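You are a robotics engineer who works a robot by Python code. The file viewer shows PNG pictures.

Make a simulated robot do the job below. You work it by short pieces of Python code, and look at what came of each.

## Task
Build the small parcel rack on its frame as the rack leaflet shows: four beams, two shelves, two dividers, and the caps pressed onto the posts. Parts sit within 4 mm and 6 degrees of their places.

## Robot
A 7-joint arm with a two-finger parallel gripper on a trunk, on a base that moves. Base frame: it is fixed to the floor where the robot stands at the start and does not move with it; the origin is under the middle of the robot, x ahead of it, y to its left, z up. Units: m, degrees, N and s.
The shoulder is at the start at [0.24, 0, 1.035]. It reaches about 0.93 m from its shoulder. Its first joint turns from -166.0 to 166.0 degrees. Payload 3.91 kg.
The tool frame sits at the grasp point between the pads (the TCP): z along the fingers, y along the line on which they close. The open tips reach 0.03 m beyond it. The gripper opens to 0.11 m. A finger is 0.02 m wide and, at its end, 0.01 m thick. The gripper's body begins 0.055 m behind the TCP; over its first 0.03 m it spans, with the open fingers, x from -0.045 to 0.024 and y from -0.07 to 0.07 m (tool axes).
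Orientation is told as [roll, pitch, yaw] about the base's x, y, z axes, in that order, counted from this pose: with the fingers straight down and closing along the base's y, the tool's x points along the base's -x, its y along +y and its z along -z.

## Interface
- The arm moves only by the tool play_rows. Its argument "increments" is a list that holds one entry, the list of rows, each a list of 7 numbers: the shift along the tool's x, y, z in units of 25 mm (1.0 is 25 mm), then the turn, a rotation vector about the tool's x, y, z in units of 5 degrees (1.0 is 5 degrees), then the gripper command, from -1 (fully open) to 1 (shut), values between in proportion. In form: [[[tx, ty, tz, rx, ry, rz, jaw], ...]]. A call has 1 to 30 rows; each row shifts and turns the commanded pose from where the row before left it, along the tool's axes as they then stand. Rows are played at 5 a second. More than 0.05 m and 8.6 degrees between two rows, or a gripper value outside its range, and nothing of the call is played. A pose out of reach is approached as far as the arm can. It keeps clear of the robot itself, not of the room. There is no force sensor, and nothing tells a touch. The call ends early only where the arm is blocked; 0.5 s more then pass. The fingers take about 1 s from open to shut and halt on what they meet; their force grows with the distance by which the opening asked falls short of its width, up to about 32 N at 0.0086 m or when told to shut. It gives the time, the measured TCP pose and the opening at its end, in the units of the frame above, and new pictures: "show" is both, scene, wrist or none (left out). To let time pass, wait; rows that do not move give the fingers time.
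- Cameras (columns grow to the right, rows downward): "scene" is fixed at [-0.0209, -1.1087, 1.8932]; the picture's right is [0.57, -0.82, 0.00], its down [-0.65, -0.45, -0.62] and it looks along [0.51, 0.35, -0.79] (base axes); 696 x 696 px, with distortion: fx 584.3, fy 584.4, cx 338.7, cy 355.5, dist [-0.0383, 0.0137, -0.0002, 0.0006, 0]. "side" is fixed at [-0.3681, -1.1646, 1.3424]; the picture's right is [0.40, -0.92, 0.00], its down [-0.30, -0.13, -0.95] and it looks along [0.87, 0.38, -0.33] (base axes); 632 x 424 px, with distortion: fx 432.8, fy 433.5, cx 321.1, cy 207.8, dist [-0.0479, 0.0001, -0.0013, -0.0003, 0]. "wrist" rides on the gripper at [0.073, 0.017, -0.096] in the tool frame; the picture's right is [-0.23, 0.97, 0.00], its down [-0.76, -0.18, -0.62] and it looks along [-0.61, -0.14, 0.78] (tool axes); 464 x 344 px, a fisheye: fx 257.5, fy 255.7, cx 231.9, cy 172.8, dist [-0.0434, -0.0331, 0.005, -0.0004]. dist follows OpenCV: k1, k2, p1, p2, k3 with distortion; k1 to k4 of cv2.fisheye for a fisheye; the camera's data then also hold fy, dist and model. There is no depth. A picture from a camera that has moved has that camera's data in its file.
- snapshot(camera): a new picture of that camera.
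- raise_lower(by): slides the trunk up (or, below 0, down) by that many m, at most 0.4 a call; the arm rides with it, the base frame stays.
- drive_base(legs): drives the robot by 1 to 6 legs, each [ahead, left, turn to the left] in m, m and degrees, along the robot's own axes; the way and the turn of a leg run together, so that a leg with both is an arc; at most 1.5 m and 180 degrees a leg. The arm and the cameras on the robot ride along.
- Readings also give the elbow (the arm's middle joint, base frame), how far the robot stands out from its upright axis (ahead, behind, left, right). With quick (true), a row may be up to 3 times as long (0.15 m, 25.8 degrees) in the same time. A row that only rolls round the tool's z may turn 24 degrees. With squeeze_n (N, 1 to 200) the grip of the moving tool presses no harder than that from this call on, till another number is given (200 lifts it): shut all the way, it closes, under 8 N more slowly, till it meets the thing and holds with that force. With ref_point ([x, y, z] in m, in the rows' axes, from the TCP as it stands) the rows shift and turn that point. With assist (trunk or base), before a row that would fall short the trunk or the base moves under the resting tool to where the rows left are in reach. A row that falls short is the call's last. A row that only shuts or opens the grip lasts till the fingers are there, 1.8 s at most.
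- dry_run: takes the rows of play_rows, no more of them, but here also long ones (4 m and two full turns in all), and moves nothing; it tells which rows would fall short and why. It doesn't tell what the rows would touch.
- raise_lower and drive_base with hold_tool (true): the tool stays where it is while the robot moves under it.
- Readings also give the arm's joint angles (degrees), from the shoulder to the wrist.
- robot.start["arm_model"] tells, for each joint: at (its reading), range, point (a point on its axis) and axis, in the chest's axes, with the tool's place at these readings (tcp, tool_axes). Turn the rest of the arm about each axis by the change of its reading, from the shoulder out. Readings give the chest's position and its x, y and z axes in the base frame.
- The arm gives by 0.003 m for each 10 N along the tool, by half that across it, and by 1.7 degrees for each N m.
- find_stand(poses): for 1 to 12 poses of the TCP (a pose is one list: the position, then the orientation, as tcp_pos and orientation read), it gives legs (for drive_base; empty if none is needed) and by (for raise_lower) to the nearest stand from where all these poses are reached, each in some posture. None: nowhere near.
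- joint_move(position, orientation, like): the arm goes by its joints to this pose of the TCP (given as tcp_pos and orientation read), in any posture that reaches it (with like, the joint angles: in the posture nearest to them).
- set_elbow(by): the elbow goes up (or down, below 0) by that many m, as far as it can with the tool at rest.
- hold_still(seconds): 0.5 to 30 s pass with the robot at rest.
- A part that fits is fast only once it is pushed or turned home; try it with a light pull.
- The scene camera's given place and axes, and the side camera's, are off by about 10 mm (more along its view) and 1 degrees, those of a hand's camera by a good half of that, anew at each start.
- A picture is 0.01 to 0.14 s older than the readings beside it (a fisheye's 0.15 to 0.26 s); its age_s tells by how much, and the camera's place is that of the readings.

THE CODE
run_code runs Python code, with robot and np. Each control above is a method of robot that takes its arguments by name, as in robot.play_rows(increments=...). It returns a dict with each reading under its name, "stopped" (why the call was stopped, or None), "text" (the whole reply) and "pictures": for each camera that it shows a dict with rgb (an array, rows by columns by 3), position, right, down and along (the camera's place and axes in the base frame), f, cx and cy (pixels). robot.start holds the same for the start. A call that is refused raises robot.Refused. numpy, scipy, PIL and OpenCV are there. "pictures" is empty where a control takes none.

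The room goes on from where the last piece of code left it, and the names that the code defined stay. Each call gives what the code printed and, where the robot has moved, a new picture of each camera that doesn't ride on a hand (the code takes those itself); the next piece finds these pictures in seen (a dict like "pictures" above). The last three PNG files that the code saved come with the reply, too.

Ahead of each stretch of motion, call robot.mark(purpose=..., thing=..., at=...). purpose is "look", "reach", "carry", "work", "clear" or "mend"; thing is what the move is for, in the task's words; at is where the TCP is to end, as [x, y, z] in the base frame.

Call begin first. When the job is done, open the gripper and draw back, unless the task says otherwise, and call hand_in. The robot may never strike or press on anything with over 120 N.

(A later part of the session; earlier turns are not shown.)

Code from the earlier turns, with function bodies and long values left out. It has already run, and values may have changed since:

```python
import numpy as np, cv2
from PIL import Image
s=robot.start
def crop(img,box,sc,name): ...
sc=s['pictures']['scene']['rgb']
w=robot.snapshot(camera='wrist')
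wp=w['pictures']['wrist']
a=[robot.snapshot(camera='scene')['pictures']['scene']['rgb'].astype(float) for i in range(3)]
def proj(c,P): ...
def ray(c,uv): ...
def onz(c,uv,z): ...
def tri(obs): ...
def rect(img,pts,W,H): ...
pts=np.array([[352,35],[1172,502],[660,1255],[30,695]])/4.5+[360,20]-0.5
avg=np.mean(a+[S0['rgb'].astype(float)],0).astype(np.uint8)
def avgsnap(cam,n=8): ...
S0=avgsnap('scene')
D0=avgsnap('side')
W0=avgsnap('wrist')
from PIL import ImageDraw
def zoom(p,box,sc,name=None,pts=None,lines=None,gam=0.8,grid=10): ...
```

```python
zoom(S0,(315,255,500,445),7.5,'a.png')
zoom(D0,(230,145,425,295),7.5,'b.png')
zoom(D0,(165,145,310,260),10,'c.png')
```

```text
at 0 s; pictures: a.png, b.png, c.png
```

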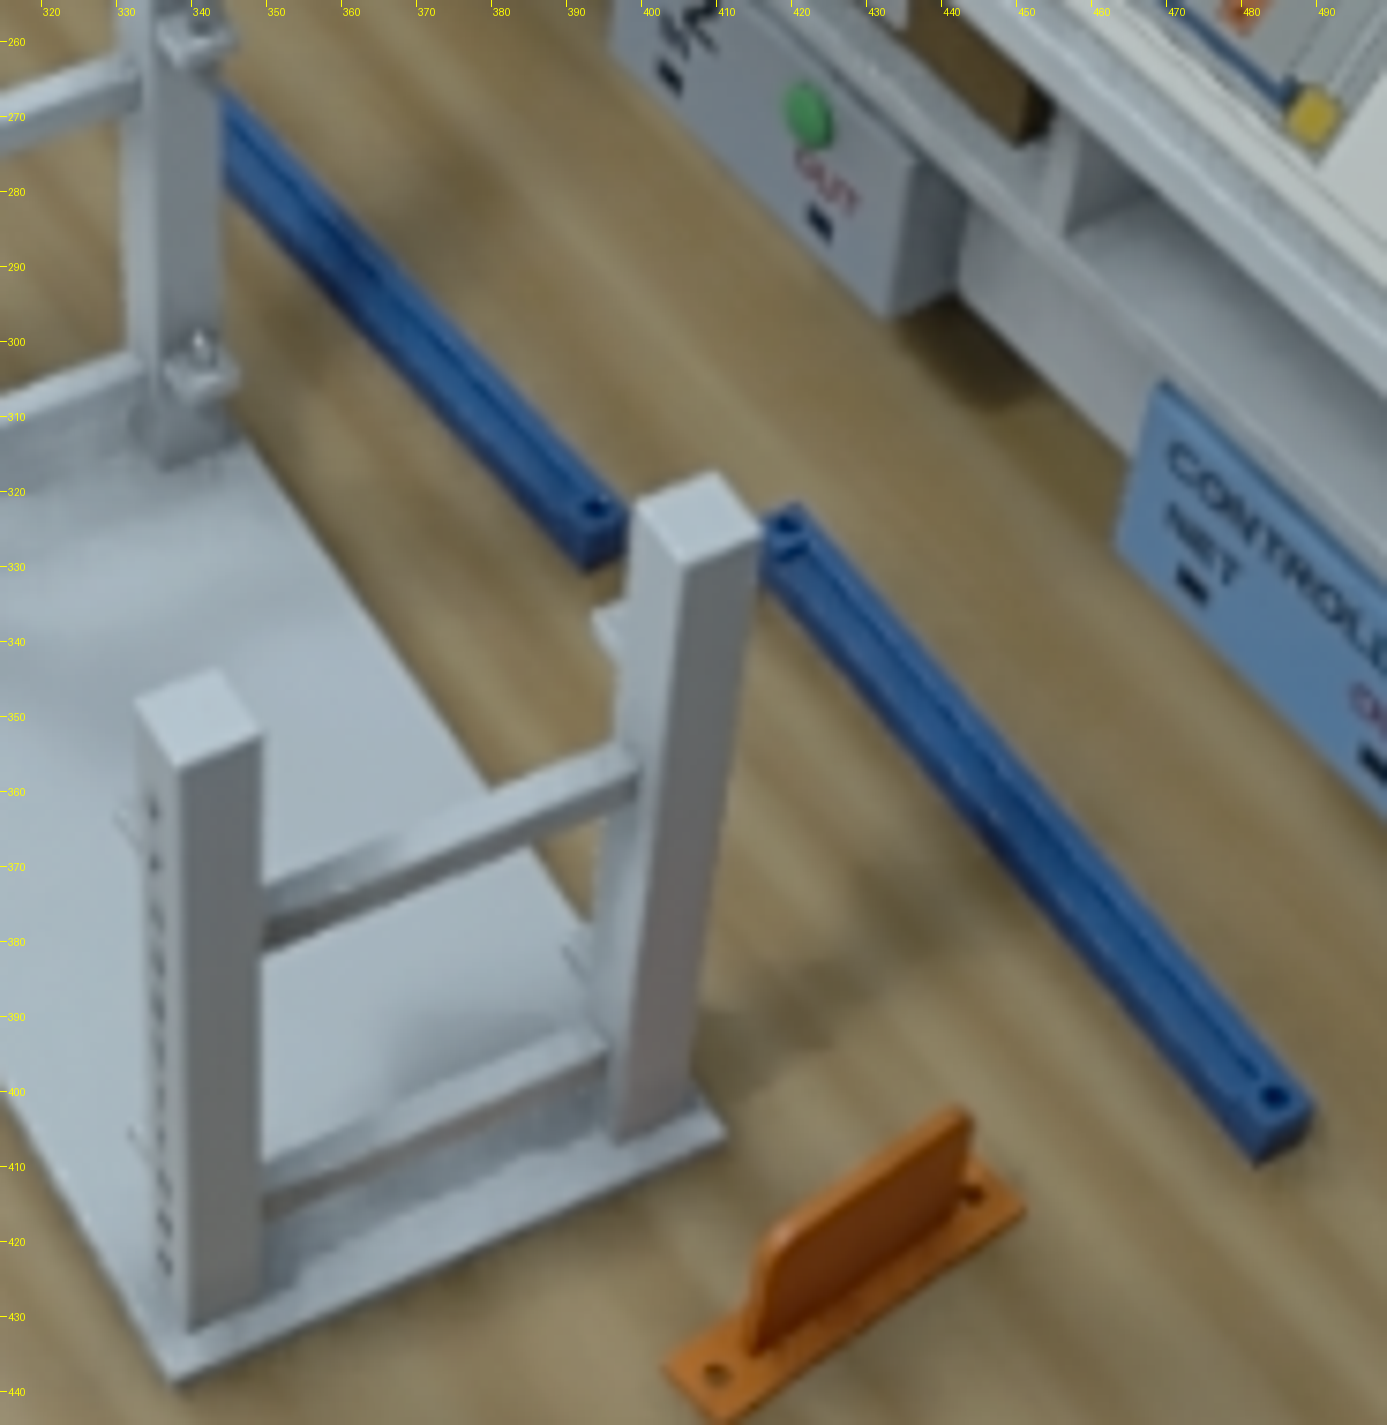

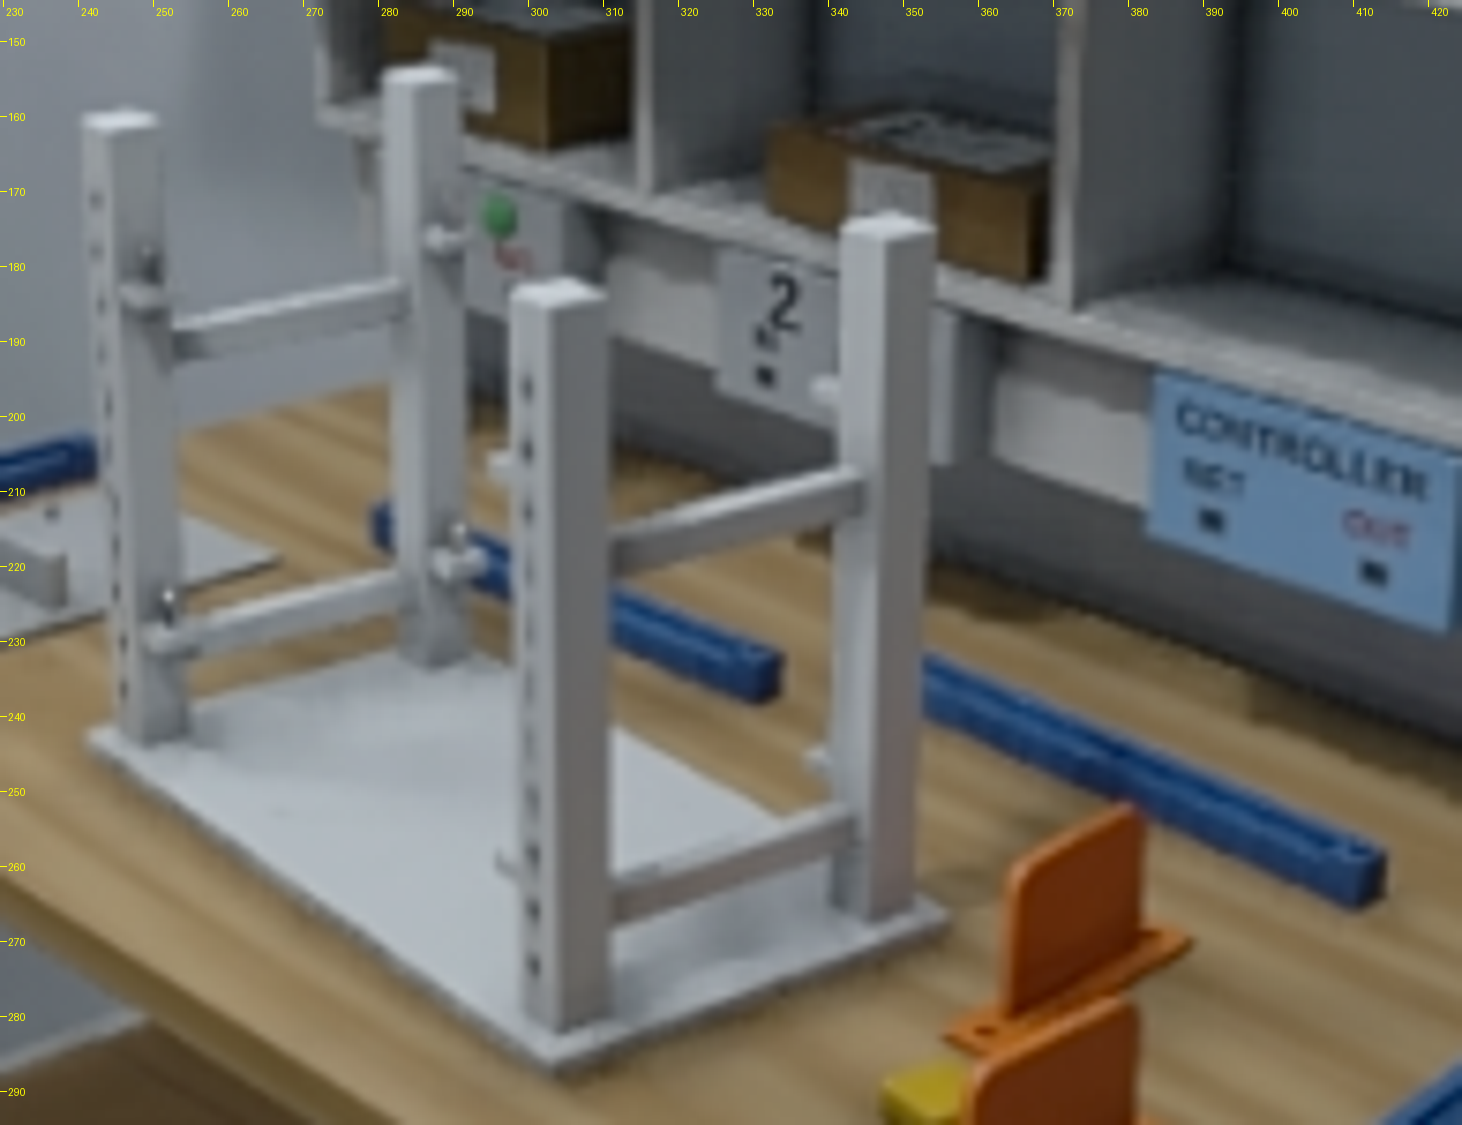

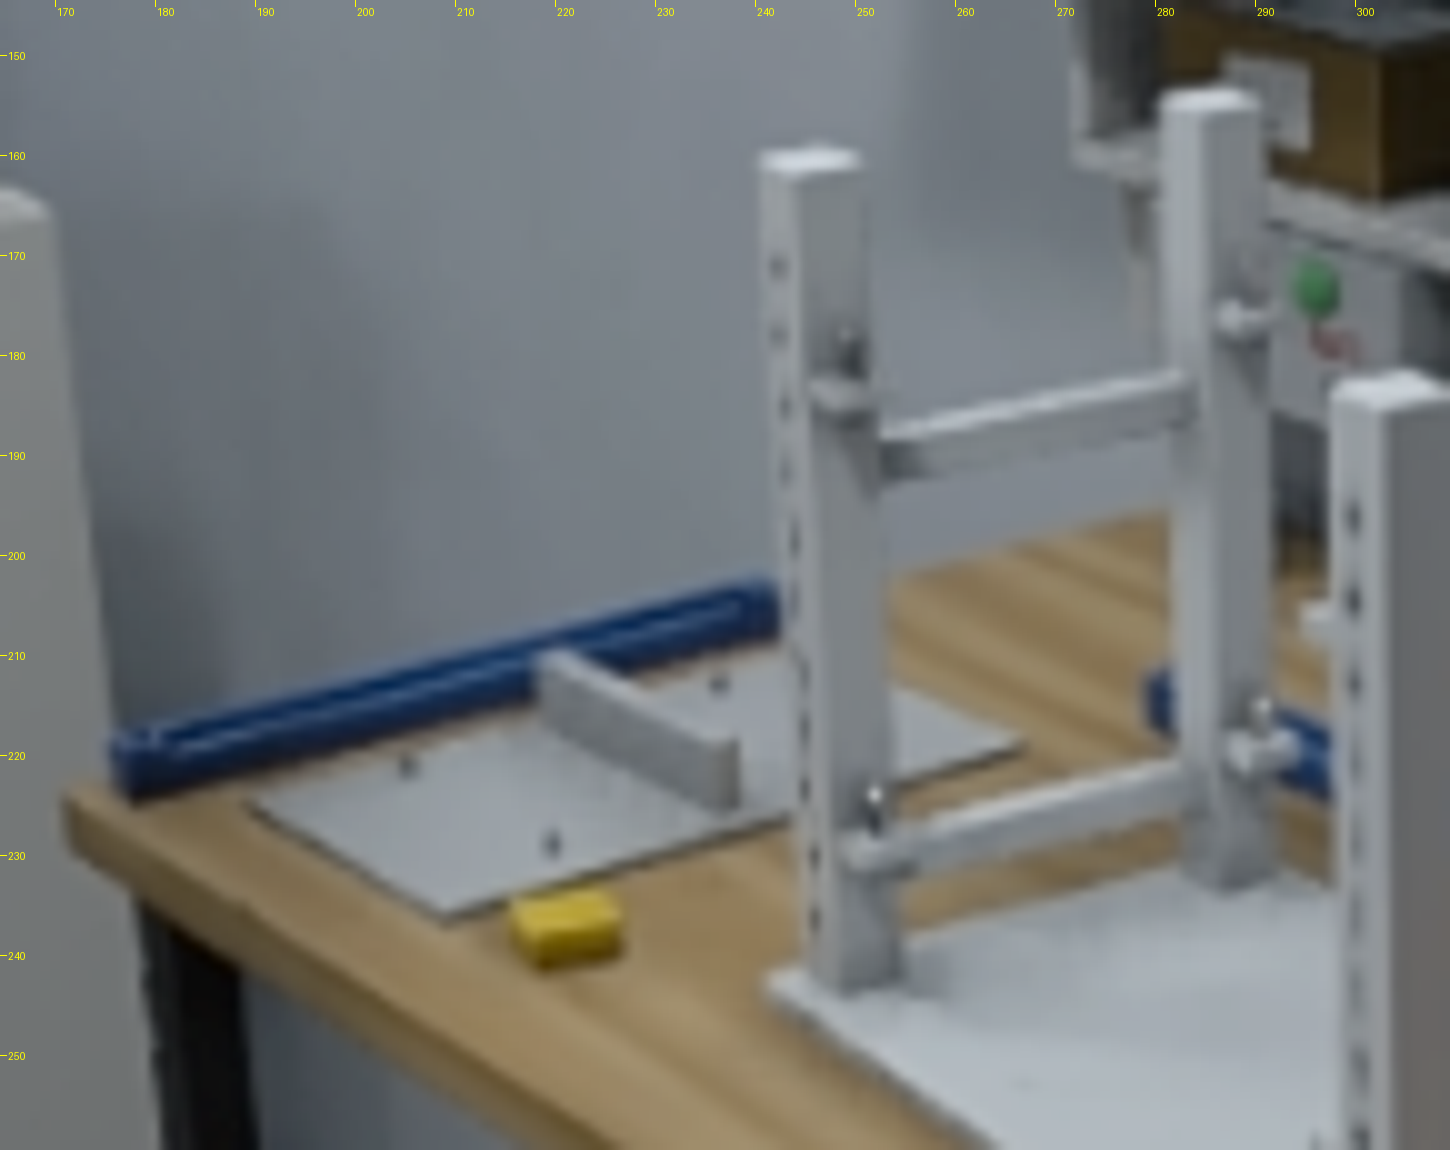

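```python
def zp(x0,y0,sc): return lambda X,Y: np.array([X/sc+x0-.5,Y/sc+y0-.5])
A=zp(375,390,5.5);C=zp(340,240,7);B=zp(185,215,8);C2=zp(165,145,10);A2=zp(315,255,7.5);B2=zp(230,145,7.5)
oS={'sR1':A(234,963),'sR2':A(755,601),'sR3':A(1036,918),'sR4':A(501,1331),
'pR1':A(395,918),'pR2':A(682,717),'pR3':A(884,954),'pR4':A(591,1174),
'b4a':A(157,804),'b4b':A(676,391),'b3b':A(604,61),'d1a':A(196,266),'d1b':A(383,133),'d2a':A(79,581),'d2b':A(300,452),
'c2':A(128,370),'c3':A(880,484),'c4':A(1190,685),
'b1a':B(126,407),'b1b':B(797,137),'sL1':B(240,487),'sL2':B(851,229),'sL4':B(425,741),'pL1':B(407,453),'pL4':B(541,630),'pL3':B(889,467),
'c1':B(538,782),'tFL':B(737,292),'tBL':B(1216,131),'pFL':B(728,922),
'tFR':A2(198,719),'tBR':A2(698,518),'pFR':A2(175,1374),'pBR':A2(727,1131),'b2b':A2(596,507),'b3a':A2(787,524),
'uFL':B(783,478),'uBL':B(1248,316),'lBL':B(1252,681),'TFL':B(57,430)}
oD={'sR1':C(372,749),'sR2':C(800,446),'sR3':C(1189,619),'sR4':C(793,986),
'pR1':C(535,686),'pR2':C(766,516),'pR3':C(1051,649),'pR4':C(834,843),
'b4a':C(249,610),'b4b':C(657,302),'b3b':C(494,129),'d1a':C(150,297),'d2a':C(104,503),'d2b':C(303,399),'c3':C(880,345),'c4':C(1243,423),
'sL1':C2(245,803),'sL4':C2(446,916),'sL3':C2(1027,741),'pL1':C2(408,765),'pL4':C2(552,843),'pL2':C2(719,683),'c1':C2(565,907),
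'tFL':C2(810,159),'tBL':C2(1209,99),'pFL':C2(765,984),'tFR':B2(558,292),'tBR':B2(888,224),'pFR':B2(553,1058),'pBR':B2(950,912),'b2b':B2(749,651),
'uFL':C2(846,335),'lFL':C2(875,795),'lBL':C2(1262,707),'TFL':C2(60,795)}
for k in oS:
    if k in oD:
        P,e=tri([(S0,oS[k]),(D0,oD[k])]); print(k,P.round(4),e)
zoom(W0,(0,105,200,270),7,'a.png')
zoom(W0,(150,120,350,240),7,'b.png')
```

```text
sR1 [ 0.357  -1.014   0.7978] [array([-5.2, -2. ]), array([5.1, 0.6])]
sR2 [ 0.5818 -1.1046  0.7934] [array([-5. , -2.1]), array([4.5, 0.4])]
sR3 [ 0.531  -1.233   0.7898] [array([-6.2, -3.1]), array([5.8, 0.5])]
sR4 [ 0.304  -1.1414  0.7976] [array([-6.3, -3.2]), array([6.7, 0.9])]
pR1 [ 0.4005 -1.0517  0.8011] [array([-5.3, -2.2]), array([5.1, 0.6])]
pR2 [ 0.5228 -1.1013  0.7996] [array([-5.3, -2.2]), array([4.8, 0.5])]
pR3 [ 0.4859 -1.1936  0.7972] [array([-6.2, -3. ]), array([6. , 0.6])]
pR4 [ 0.3629 -1.1436  0.8003] [array([-6.1, -3. ]), array([6.2, 0.7])]
b4a [ 0.3832 -0.9672  0.8157] [array([-4.6, -1.6]), array([4.4, 0.5])]
b4b [ 0.634  -1.0449  0.8096] [array([-4.6, -1.8]), array([4. , 0.3])]
b3b [ 0.7541 -0.9573  0.8091] [array([-4. , -1.3]), array([3.2, 0.3])]
d1a [ 0.584  -0.8677  0.7984] [array([-3.8, -1.2]), array([3.2, 0.3])]
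d2a [ 0.4452 -0.8993  0.7994] [array([-4.1, -1.3]), array([3.8, 0.4])]
d2b [ 0.5375 -0.9398  0.7975] [array([-4.1, -1.4]), array([3.6, 0.4])]
c3 [ 0.6457 -1.1232  0.8032] [array([-5.1, -2.1]), array([4.5, 0.3])]
c4 [ 0.6333 -1.2453  0.8065] [array([-6. , -2.8]), array([5.3, 0.4])]
sL1 [ 0.7123 -0.1983  0.806 ] [array([-1.1, -0.2]), array([0.9, 0.2])]
sL4 [ 0.6604 -0.3234  0.8053] [array([-1.2, -0.2]), array([1. , 0.2])]
pL1 [ 0.7513 -0.2383  0.8125] [array([-1.2, -0.2]), array([1. , 0.2])]
pL4 [ 0.7147 -0.326   0.811 ] [array([-1.4, -0.3]), array([1.1, 0.2])]
c1 [ 0.6599 -0.3716  0.8167] [array([-1.4, -0.3]), array([1.1, 0.2])]
tFL [ 0.6661 -0.4738  1.065 ] [array([-0.9, -0.2]), array([0.7, 0.1])]
tBL [ 0.7915 -0.5383  1.0635] [array([-1.4, -0.3]), array([1. , 0.2])]
pFL [ 0.6552 -0.4492  0.8059] [array([-1.5, -0.3]), array([1.2, 0.2])]
tFR [ 0.5249 -0.7319  1.0617] [array([-2.2, -0.5]), array([1.7, 0.2])]
tBR [ 0.6503 -0.7977  1.061 ] [array([-2.5, -0.7]), array([1.9, 0.2])]
pFR [ 0.4921 -0.7448  0.8074] [array([-2.9, -0.7]), array([2.5, 0.3])]
pBR [ 0.6543 -0.8295  0.8038] [array([-3.5, -1. ]), array([2.9, 0.3])]
b2b [ 0.8334 -0.6744  0.8149] [array([-3.1, -0.8]), array([2.4, 0.3])]
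uFL [ 0.6547 -0.4918  1.0171] [array([-1.5, -0.3]), array([1.1, 0.2])]
lBL [ 0.7781 -0.5593  0.8721] [array([-1.5, -0.4]), array([1.2, 0.2])]
TFL [ 0.7009 -0.1254  0.8016] [array([-0.9, -0.1]), array([0.7, 0.1])]
at 0 s; pictures: a.png, b.png
```

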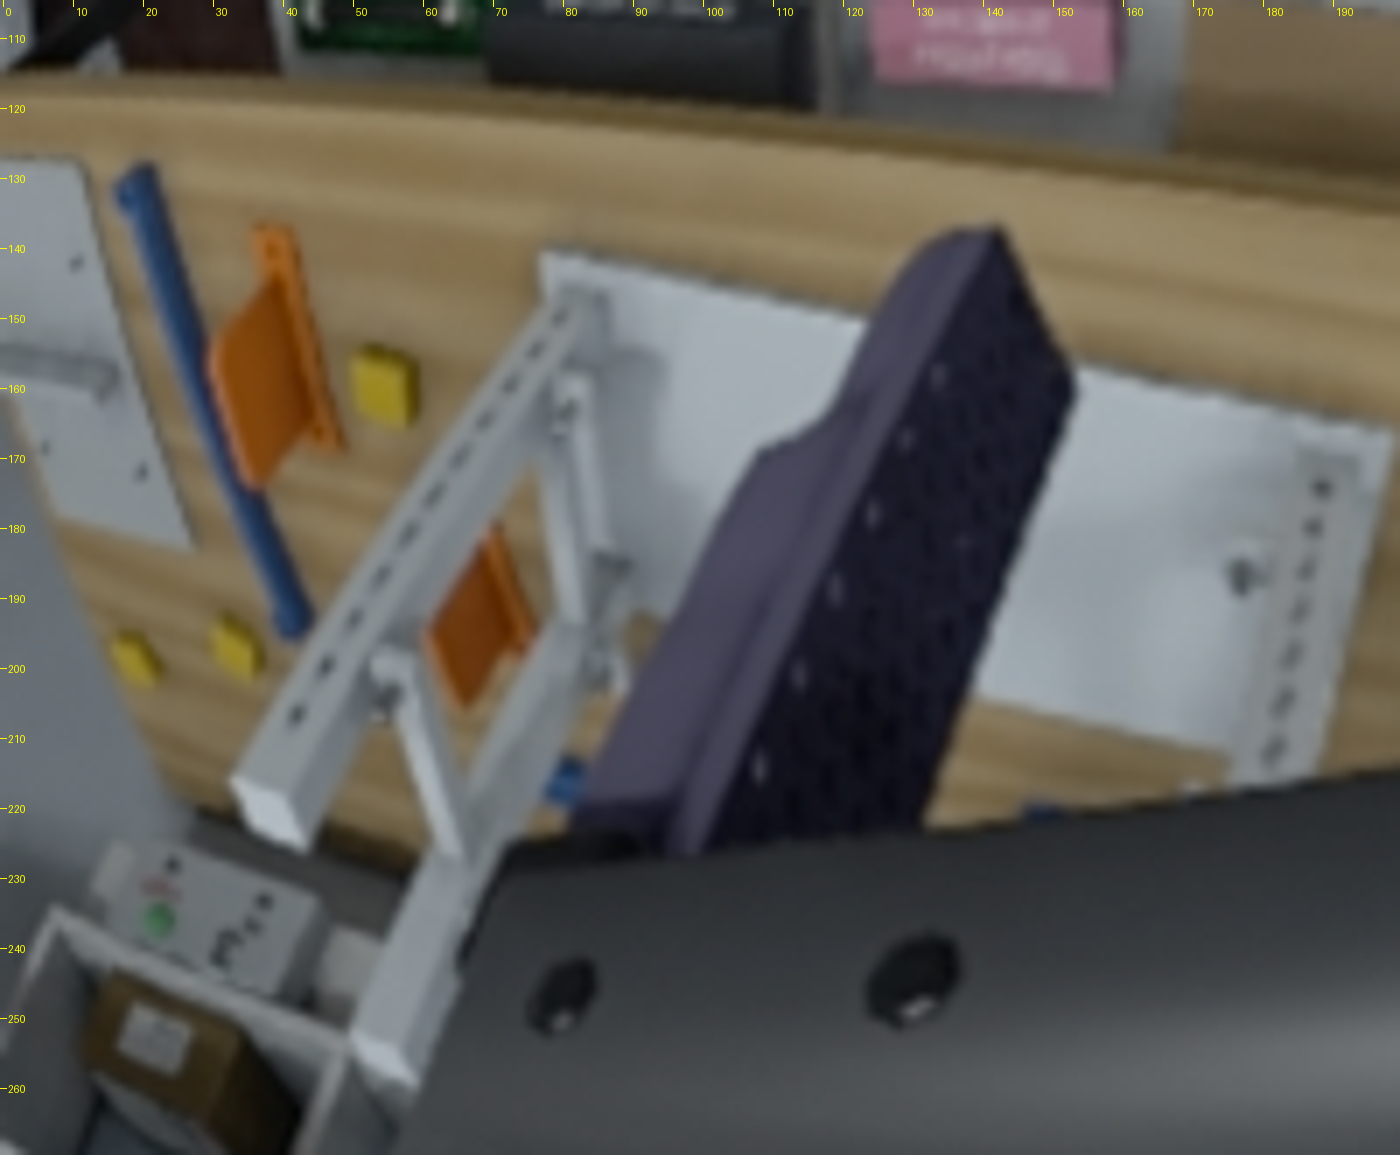

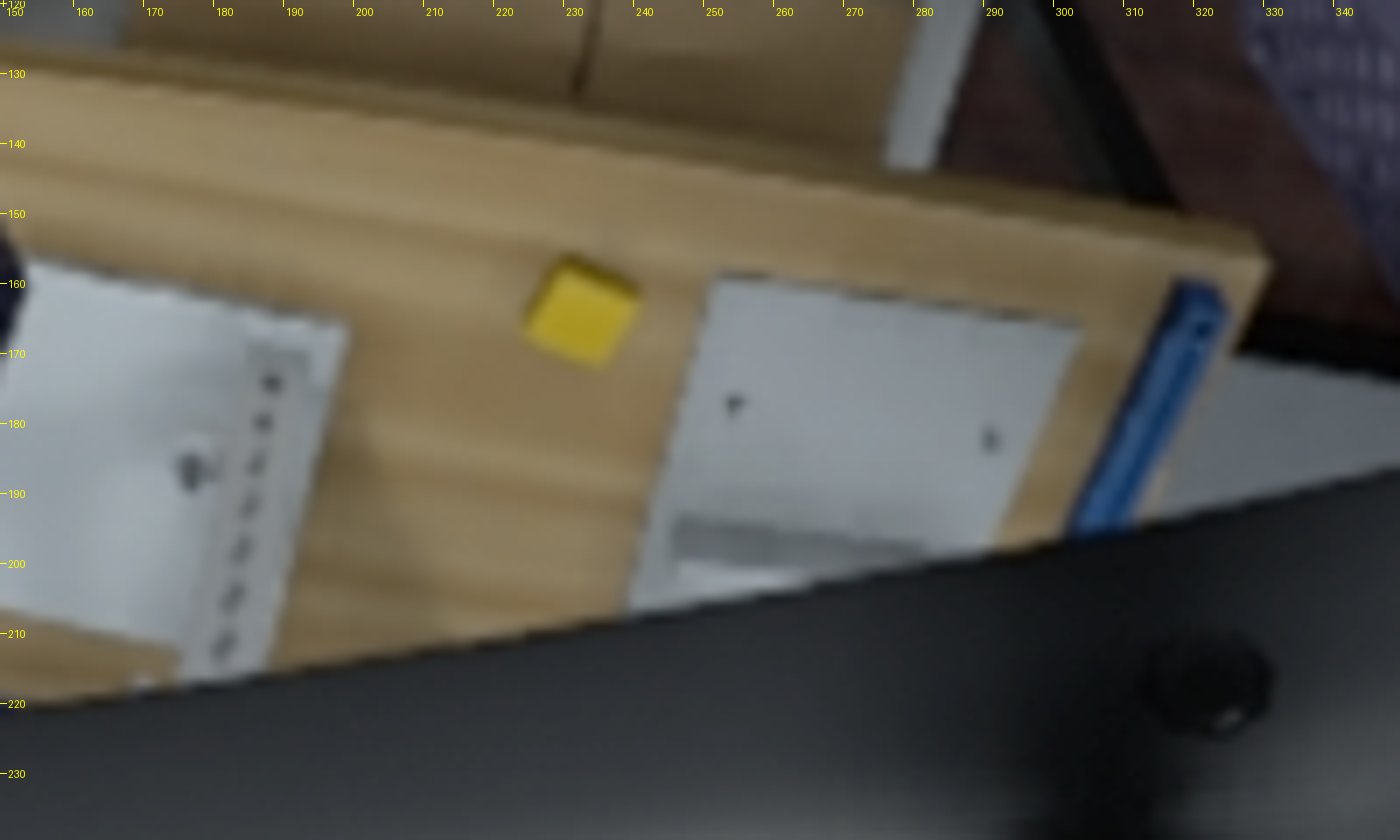

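```python
from scipy.spatial.transform import Rotation as Rot
R0=np.diag([-1.,1,-1])
def Rof(o): return Rot.from_euler('xyz',o,degrees=True).as_matrix()@R0
def oof(R): return Rot.from_matrix(R@R0.T).as_euler('xyz',degrees=True)
p0=np.array(s['tcp_pos']);Rt=Rof(s['orientation'])
def tips(w):
    return np.array([[sx*.01,sy*(w/2+t),.03] for sy in(-1,1) for t in (0,.01) for sx in (-1,1)])
T=tips(.11)@Rt.T+p0
i1=zoom(S0,(30,170,140,290),7,None,pts=proj(S0,T)); i2=zoom(D0,(75,70,155,150),10.5,None,pts=proj(D0,T))
def cat(ims,name):
    W=sum(i.width for i in ims);H=max(i.height for i in ims);o=Image.new('RGB',(W,H));x=0
    for i in ims:o.paste(i,(x,0));x+=i.width
    o.save(name)
cat([i1,i2],'a.png')
cat([zoom(W0,(100,120,170,200),10,None,pts=proj(W0,T),gam=.6),zoom(W0,(310,80,380,160),10,None,pts=proj(W0,T),gam=.6)],'b.png')
print(Rt.T@(W0['position']-p0),Rt.T@W0['right'],Rt.T@W0['down'],Rt.T@W0['along'])
zoom(S0,(0,60,260,696),2,'c.png',gam=.6,grid=50)
print([m for m in dir(robot) if not m.startswith('_')])
```

```text
[ 0.07252885  0.0177     -0.09812674] [-2.28500176e-01  9.73500000e-01  9.88079885e-05] [-0.76358391 -0.1791     -0.62036824] [-0.60383179 -0.1419      0.78445508]
['Refused', 'start']
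at 0 s; pictures: a.png, b.png, c.png
```

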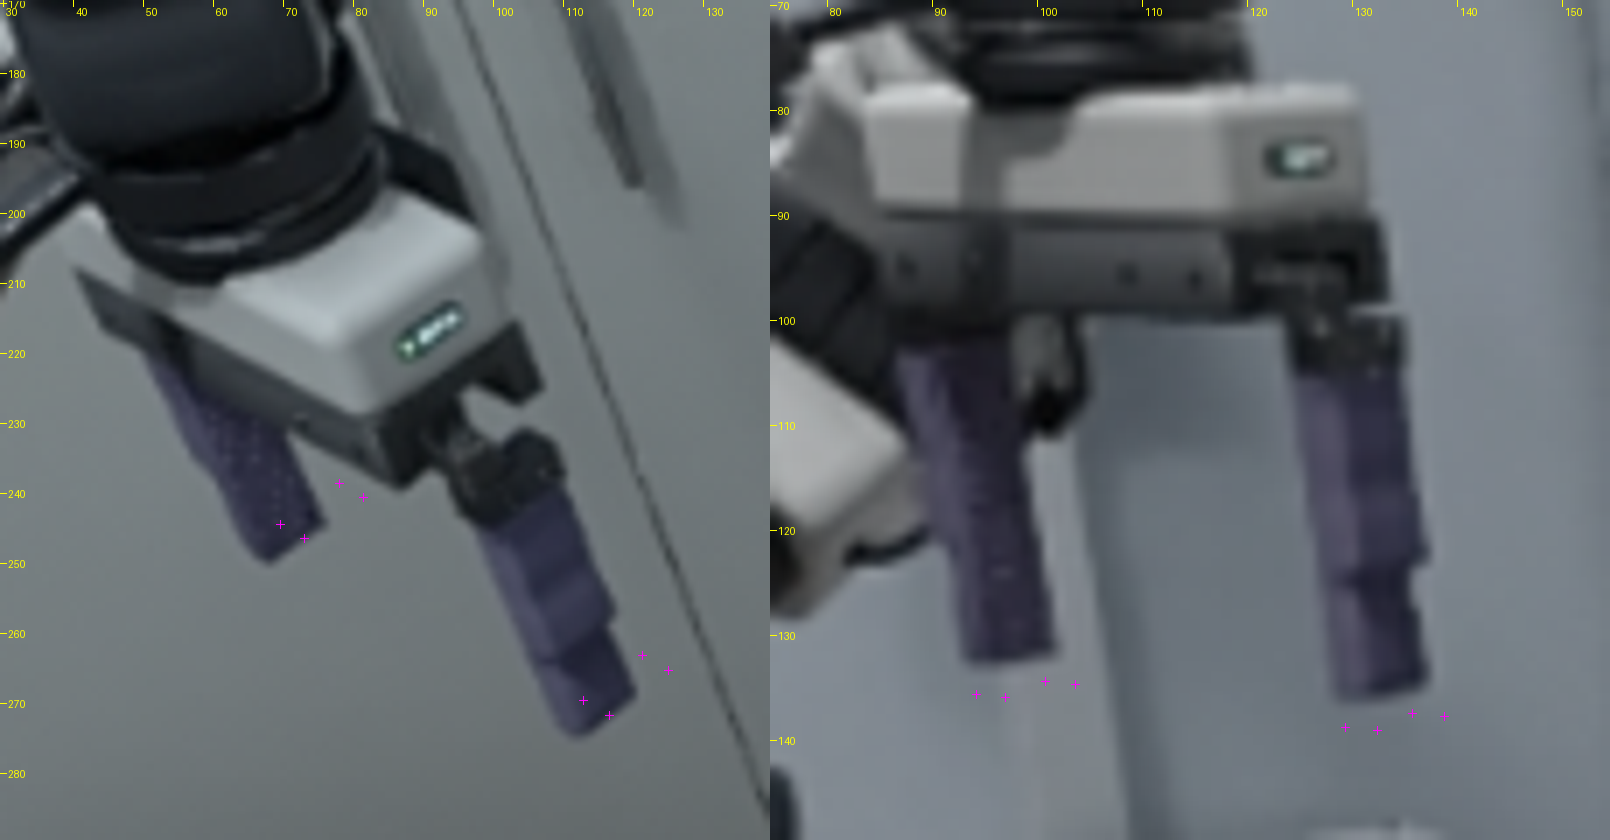

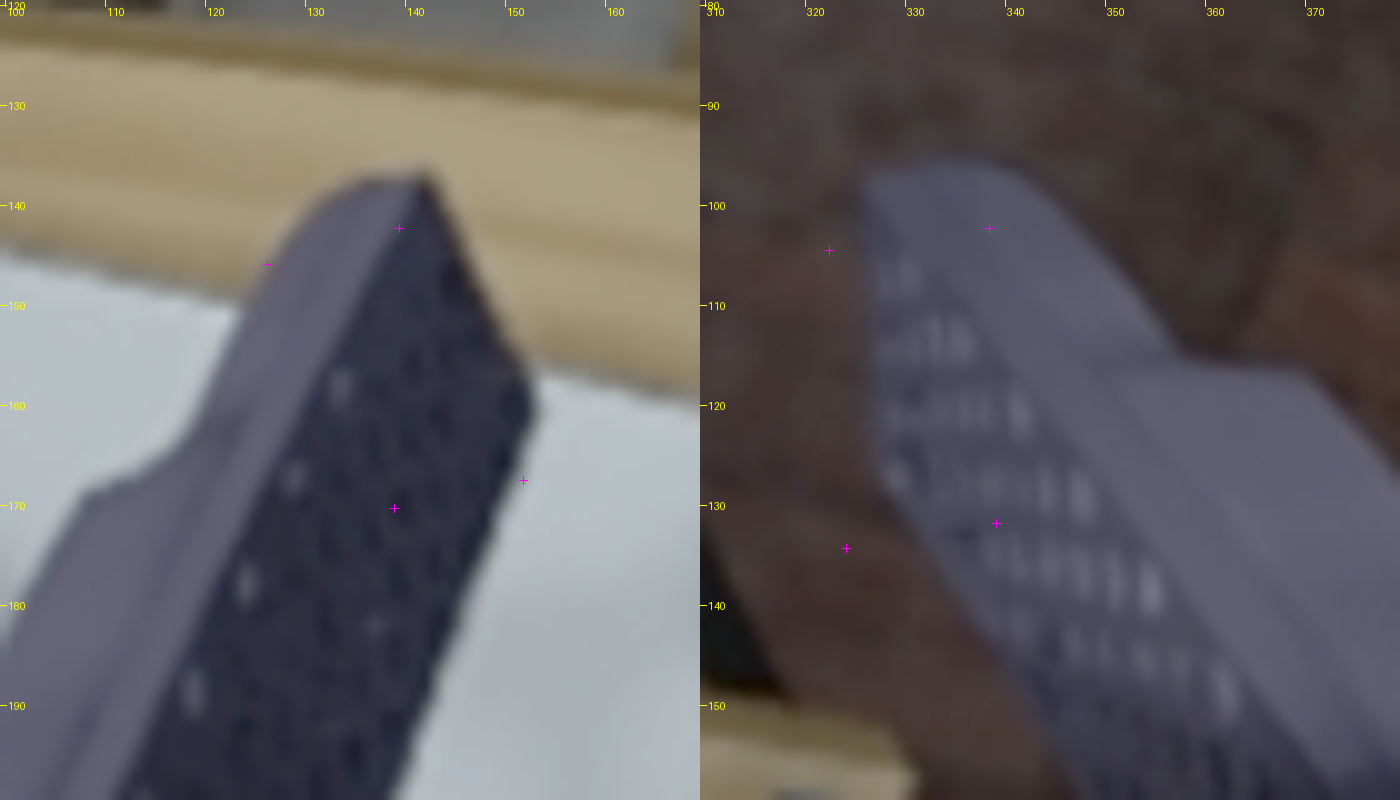

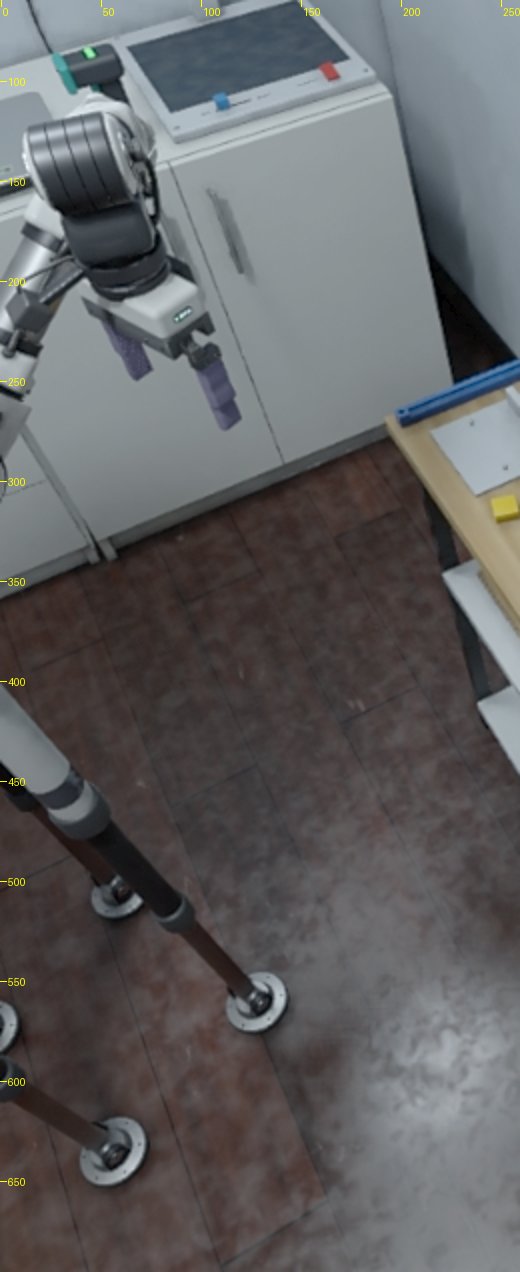

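```python
from scipy.optimize import least_squares
Wa=zp(0,105,7);Wb=zp(150,120,7)
oW={'sR1':Wa(79,160),'sR2':Wa(194,549),'pR1':Wa(77,263),'pR2':Wa(142,471),'pR3':Wa(46,448),'d2a':Wa(273,249),'c2':Wa(378,386),'c3':Wa(232,648),'c4':Wa(132,661),
'tFR':Wa(270,815),'tBR':Wa(384,1060),'pFR':Wa(541,253),'b4a':Wa(124,197),'c1':Wb(582,319),'sL4':Wb(714,276),'sL1':Wb(1084,327),'pL4':Wb(735,405),'pL1':Wb(991,440),'b1a':Wb(1203,327),'TFL':Wb(1270,262),'pFL':Wb(348,327)}
F1=zp(100,120,10);F2=zp(310,80,10);F3=zp(30,170,7);F4=zp(75,70,10.5)
oW.update({'f-+':F1(427,170),'f--':F1(540,400),'f++':F2(160,177),'f+-':F2(172,465)})
oS.update({'f++':F3(268,564),'f+-':F3(325,524),'g-+':F3(575,740),'g--':F3(636,697)})
oD.update({'f++':F4(200,662),'f+-':F4(286,657),'g-+':F4(575,702),'g--':F4(655,688)})
def Rz(a): a=np.radians(a); return np.array([[np.cos(a),-np.sin(a),0],[np.sin(a),np.cos(a),0],[0,0,1]])
def adj(c,d):
    # d: shift (cam axes, m) , rot (cam axes, deg)
    M=np.array([c['right'],c['down'],c['along']]).T
    U,_,Vt=np.linalg.svd(M);M=U@Vt
    o=dict(c);o['position']=c['position']+M@d[:3];M=M@Rot.from_rotvec(np.radians(d[3:])).as_matrix()
    o['right'],o['down'],o['along']=M.T;return o
P={}
def par(n,v,sd): P[n]=[v,sd,v]
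for c,t,r in(('S',.008,.7),('D',.008,.7),('W',.004,.4)):
    for i in range(6): par(c+str(i),0,t*(1.5 if i==2 else 1) if i<3 else r)
for n,v in dict(zt=.8,rx=.66,ry=-.635,ra=-28,pu=.07,pv=.147,ph=.26,bu=.09,bv=.17,bh=.008,nv=.126,n1=.07,n2=.21,
  bl=.126,bH=.02,sl=.118,sw=.068,sh=.003,spl=.065,spw=.049,sph=.008,dh=.004,ch=.015,
  b1x=.83,b1y=-.19,b1a=-22,b2x=.89,b2y=-.55,b2a=65,b3x=.79,b3y=-.83,b3a=70,b4x=.5,b4y=-1.0,b4a=-17,
  sLx=.8,sLy=-.3,sLa=-22,sRx=.44,sRy=-1.12,sRa=-22,d1x=.63,d1y=-.88,d1a=-20,d2x=.49,d2y=-.92,d2a=-23,
  c1x=.66,c1y=-.37,c2x=.52,c2y=-.87,c3x=.65,c3y=-1.12,c4x=.63,c4y=-1.25,Tx=.7,Ty=-.125).items(): par(n,v,100)
def model0(v):
    o={};zt=v['zt']
    def put(pre,name,x,y,z): o[name]=Rz(v[pre+'a'])@[x,y,z]+[v[pre+'x'],v[pre+'y'],zt]
    for a,sa in(('F',-1),('B',1)):
        for b,sb in(('L',1),('R',-1)):
            put('r','t'+a+b,sa*v['pu'],sb*v['pv'],v['ph']);put('r','p'+a+b,sa*v['bu'],sb*v['bv'],v['bh'])
            put('r','l'+a+b,sa*v['pu'],sb*v['nv'],v['n1']);put('r','u'+a+b,sa*v['pu'],sb*v['nv'],v['n2'])
    for b in('b1','b4'): put(b,b+'a',-v['bl'],0,v['bH']);put(b,b+'b',v['bl'],0,v['bH'])
    for b in('b2','b3'): put(b,b+'a',v['bl'],0,v['bH']);put(b,b+'b',-v['bl'],0,v['bH'])
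    for q in'LR':
        for i,(a,b) in enumerate([(-1,1),(1,1),(1,-1),(-1,-1)]):
            put('s'+q,'s%s%d'%(q,i+1),a*v['sl'],b*v['sw'],v['sh']);put('s'+q,'p%s%d'%(q,i+1),a*v['spl'],b*v['spw'],v['sph'])
    for d in('d1','d2'): put(d,d+'a',-v['spw'],0,v['dh']);put(d,d+'b',v['spw'],0,v['dh'])
    for c in'1234': o['c'+c]=np.array([v['c%sx'%c],v['c%sy'%c],zt+v['ch']])
    o['TFL']=np.array([v['Tx'],v['Ty'],zt])
    for a,sa in(('+',1),('-',-1)):
        for b,sb in(('+',1),('-',-1)):
            o['f'+a+b]=p0+Rt@[sb*.01,sa*.055,.03];o['g'+a+b]=p0+Rt@[sb*.01,sa*.059,.029]
    return o
def cd(v,c): return np.array([v[c+str(i)] for i in range(6)])
names=list(P)
def res(x):
    v=dict(zip(names,x));o=model0(v);r=[]
    for c,cam,ob in(('S',S0,oS),('D',D0,oD),('W',W0,oW)):
        cc=adj(cam,cd(v,c));ks=list(ob)
        sg=np.array([1.2 if k[0] in'fg' else .4 for k in ks])[:,None]
        r.append(((proj(cc,[o[k] for k in ks])-[ob[k] for k in ks])/sg).ravel())
    r.append([(v[n]-P[n][2])/P[n][1] for n in names])
    return np.concatenate(r)
sol=least_squares(res,[P[n][0] for n in names],loss='soft_l1',x_scale='jac')
V=dict(zip(names,sol.x));cov=np.linalg.inv(sol.jac.T@sol.jac)
print(sol.cost,len(sol.fun))
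print(', '.join('%s %.4f±%.4f'%(n,V[n],np.sqrt(cov[i,i])) for i,n in enumerate(names)))
o=model0(V)
for c,cam,ob in(('S',S0,oS),('D',D0,oD),('W',W0,oW)):
    cc=adj(cam,cd(V,c))
    print(c,{k:tuple((proj(cc,o[k])[0]-ob[k]).round(1).tolist()) for k in ob if np.abs(proj(cc,o[k])[0]-ob[k]).max()>.6})
```

```text
32.19284591920106 291
S0 -0.0005±0.0043, S1 -0.0045±0.0031, S2 0.0279±0.0079, S3 0.1339±0.1283, S4 -0.2349±0.1681, S5 0.7524±0.1986, D0 -0.0006±0.0050, D1 -0.0039±0.0026, D2 0.0034±0.0085, D3 -0.4107±0.1077, D4 0.1309±0.2280, D5 -0.1688±0.1139, W0 -0.0018±0.0007, W1 0.0039±0.0007, W2 0.0004±0.0010, W3 -0.1862±0.1466, W4 -0.0151±0.1985, W5 0.2136±0.1859, zt 0.7802±0.0042, rx 0.6683±0.0028, ry -0.6282±0.0032, ra -29.0751±0.2572, pu 0.0695±0.0006, pv 0.1484±0.0012, ph 0.2749±0.0030, bu 0.0903±0.0008, bv 0.1698±0.0014, bh 0.0130±0.0022, nv 0.1286±0.0016, n1 0.0809±0.0025, n2 0.2257±0.0030, bl 0.1276±0.0011, bH 0.0235±0.0022, sl 0.1183±0.0010, sw 0.0693±0.0006, sh 0.0066±0.0020, spl 0.0648±0.0006, spw 0.0497±0.0005, sph 0.0115±0.0020, dh 0.0073±0.0022, ch 0.0176±0.0021, b1x 0.8491±0.0044, b1y -0.1866±0.0026, b1a -23.8585±0.5303, b2x 0.8987±0.2019, b2y -0.5515±0.0942, b2a 64.9997±99.9998, b3x 0.8152±0.0043, b3y -0.8368±0.0050, b3a 63.0264±0.4007, b4x 0.5170±0.0033, b4y -0.9967±0.0056, b4a -18.3056±0.3154, sLx 0.8177±0.0040, sLy -0.2876±0.0022, sLa -22.9285±0.3515, sRx 0.4505±0.0036, sRy -1.1133±0.0064, sRa -22.9106±0.2615, d1x 0.6421±0.0034, d1y -0.8742±0.0049, d1a -18.6620±0.7218, d2x 0.5028±0.0030, d2y -0.9096±0.0049, d2a -24.9108±0.6015, c1x 0.6823±0.0030, c1y -0.3532±0.0020, c2x 0.5360±0.0030, c2y -0.8617±0.0047, c3x 0.6484±0.0041, c3y -1.1148±0.0067, c4x 0.6366±0.0044, c4y -1.2365±0.0077, Tx 0.7273±0.0039, Ty -0.1015±0.0028
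S {'pL3': (0.2, 0.7), 'f++': (0.2, 1.1), 'f+-': (0.6, 0.7), 'g-+': (-1.6, -0.5), 'g--': (-1.7, -1.0)}
D {'c4': (-0.0, 1.4), 'pFL': (-0.2, -0.7), 'b2b': (0.8, 0.1), 'f++': (1.6, 0.8), 'g--': (-1.5, -0.3)}
W {'c2': (-0.1, 0.7), 'c3': (-0.1, 0.7), 'pFL': (-0.2, 0.8), 'f-+': (-0.2, -1.0), 'f--': (0.7, 1.5), 'f++': (-0.7, -0.2), 'f+-': (-0.0, 0.9)}
at 0 s; pictures: none, as the robot has not moved
```

```python
Sc=adj(S0,cd(V,'S'));Dc=adj(D0,cd(V,'D'))
zt=V['zt']
print(onz(Sc,[(192,268),(341,209),(659,504),(456,655)],zt).round(3))
zoom(S0,(255,60,696,520),3,'a.png',grid=20)
zoom(D0,(220,10,632,320),3.5,'b.png',grid=20)
```

```text
[[ 0.729 -0.101  0.78 ]
 [ 1.162 -0.298  0.78 ]
 [ 0.742 -1.345  0.78 ]
 [ 0.273 -1.135  0.78 ]]
at 0 s; pictures: a.png, b.png
```

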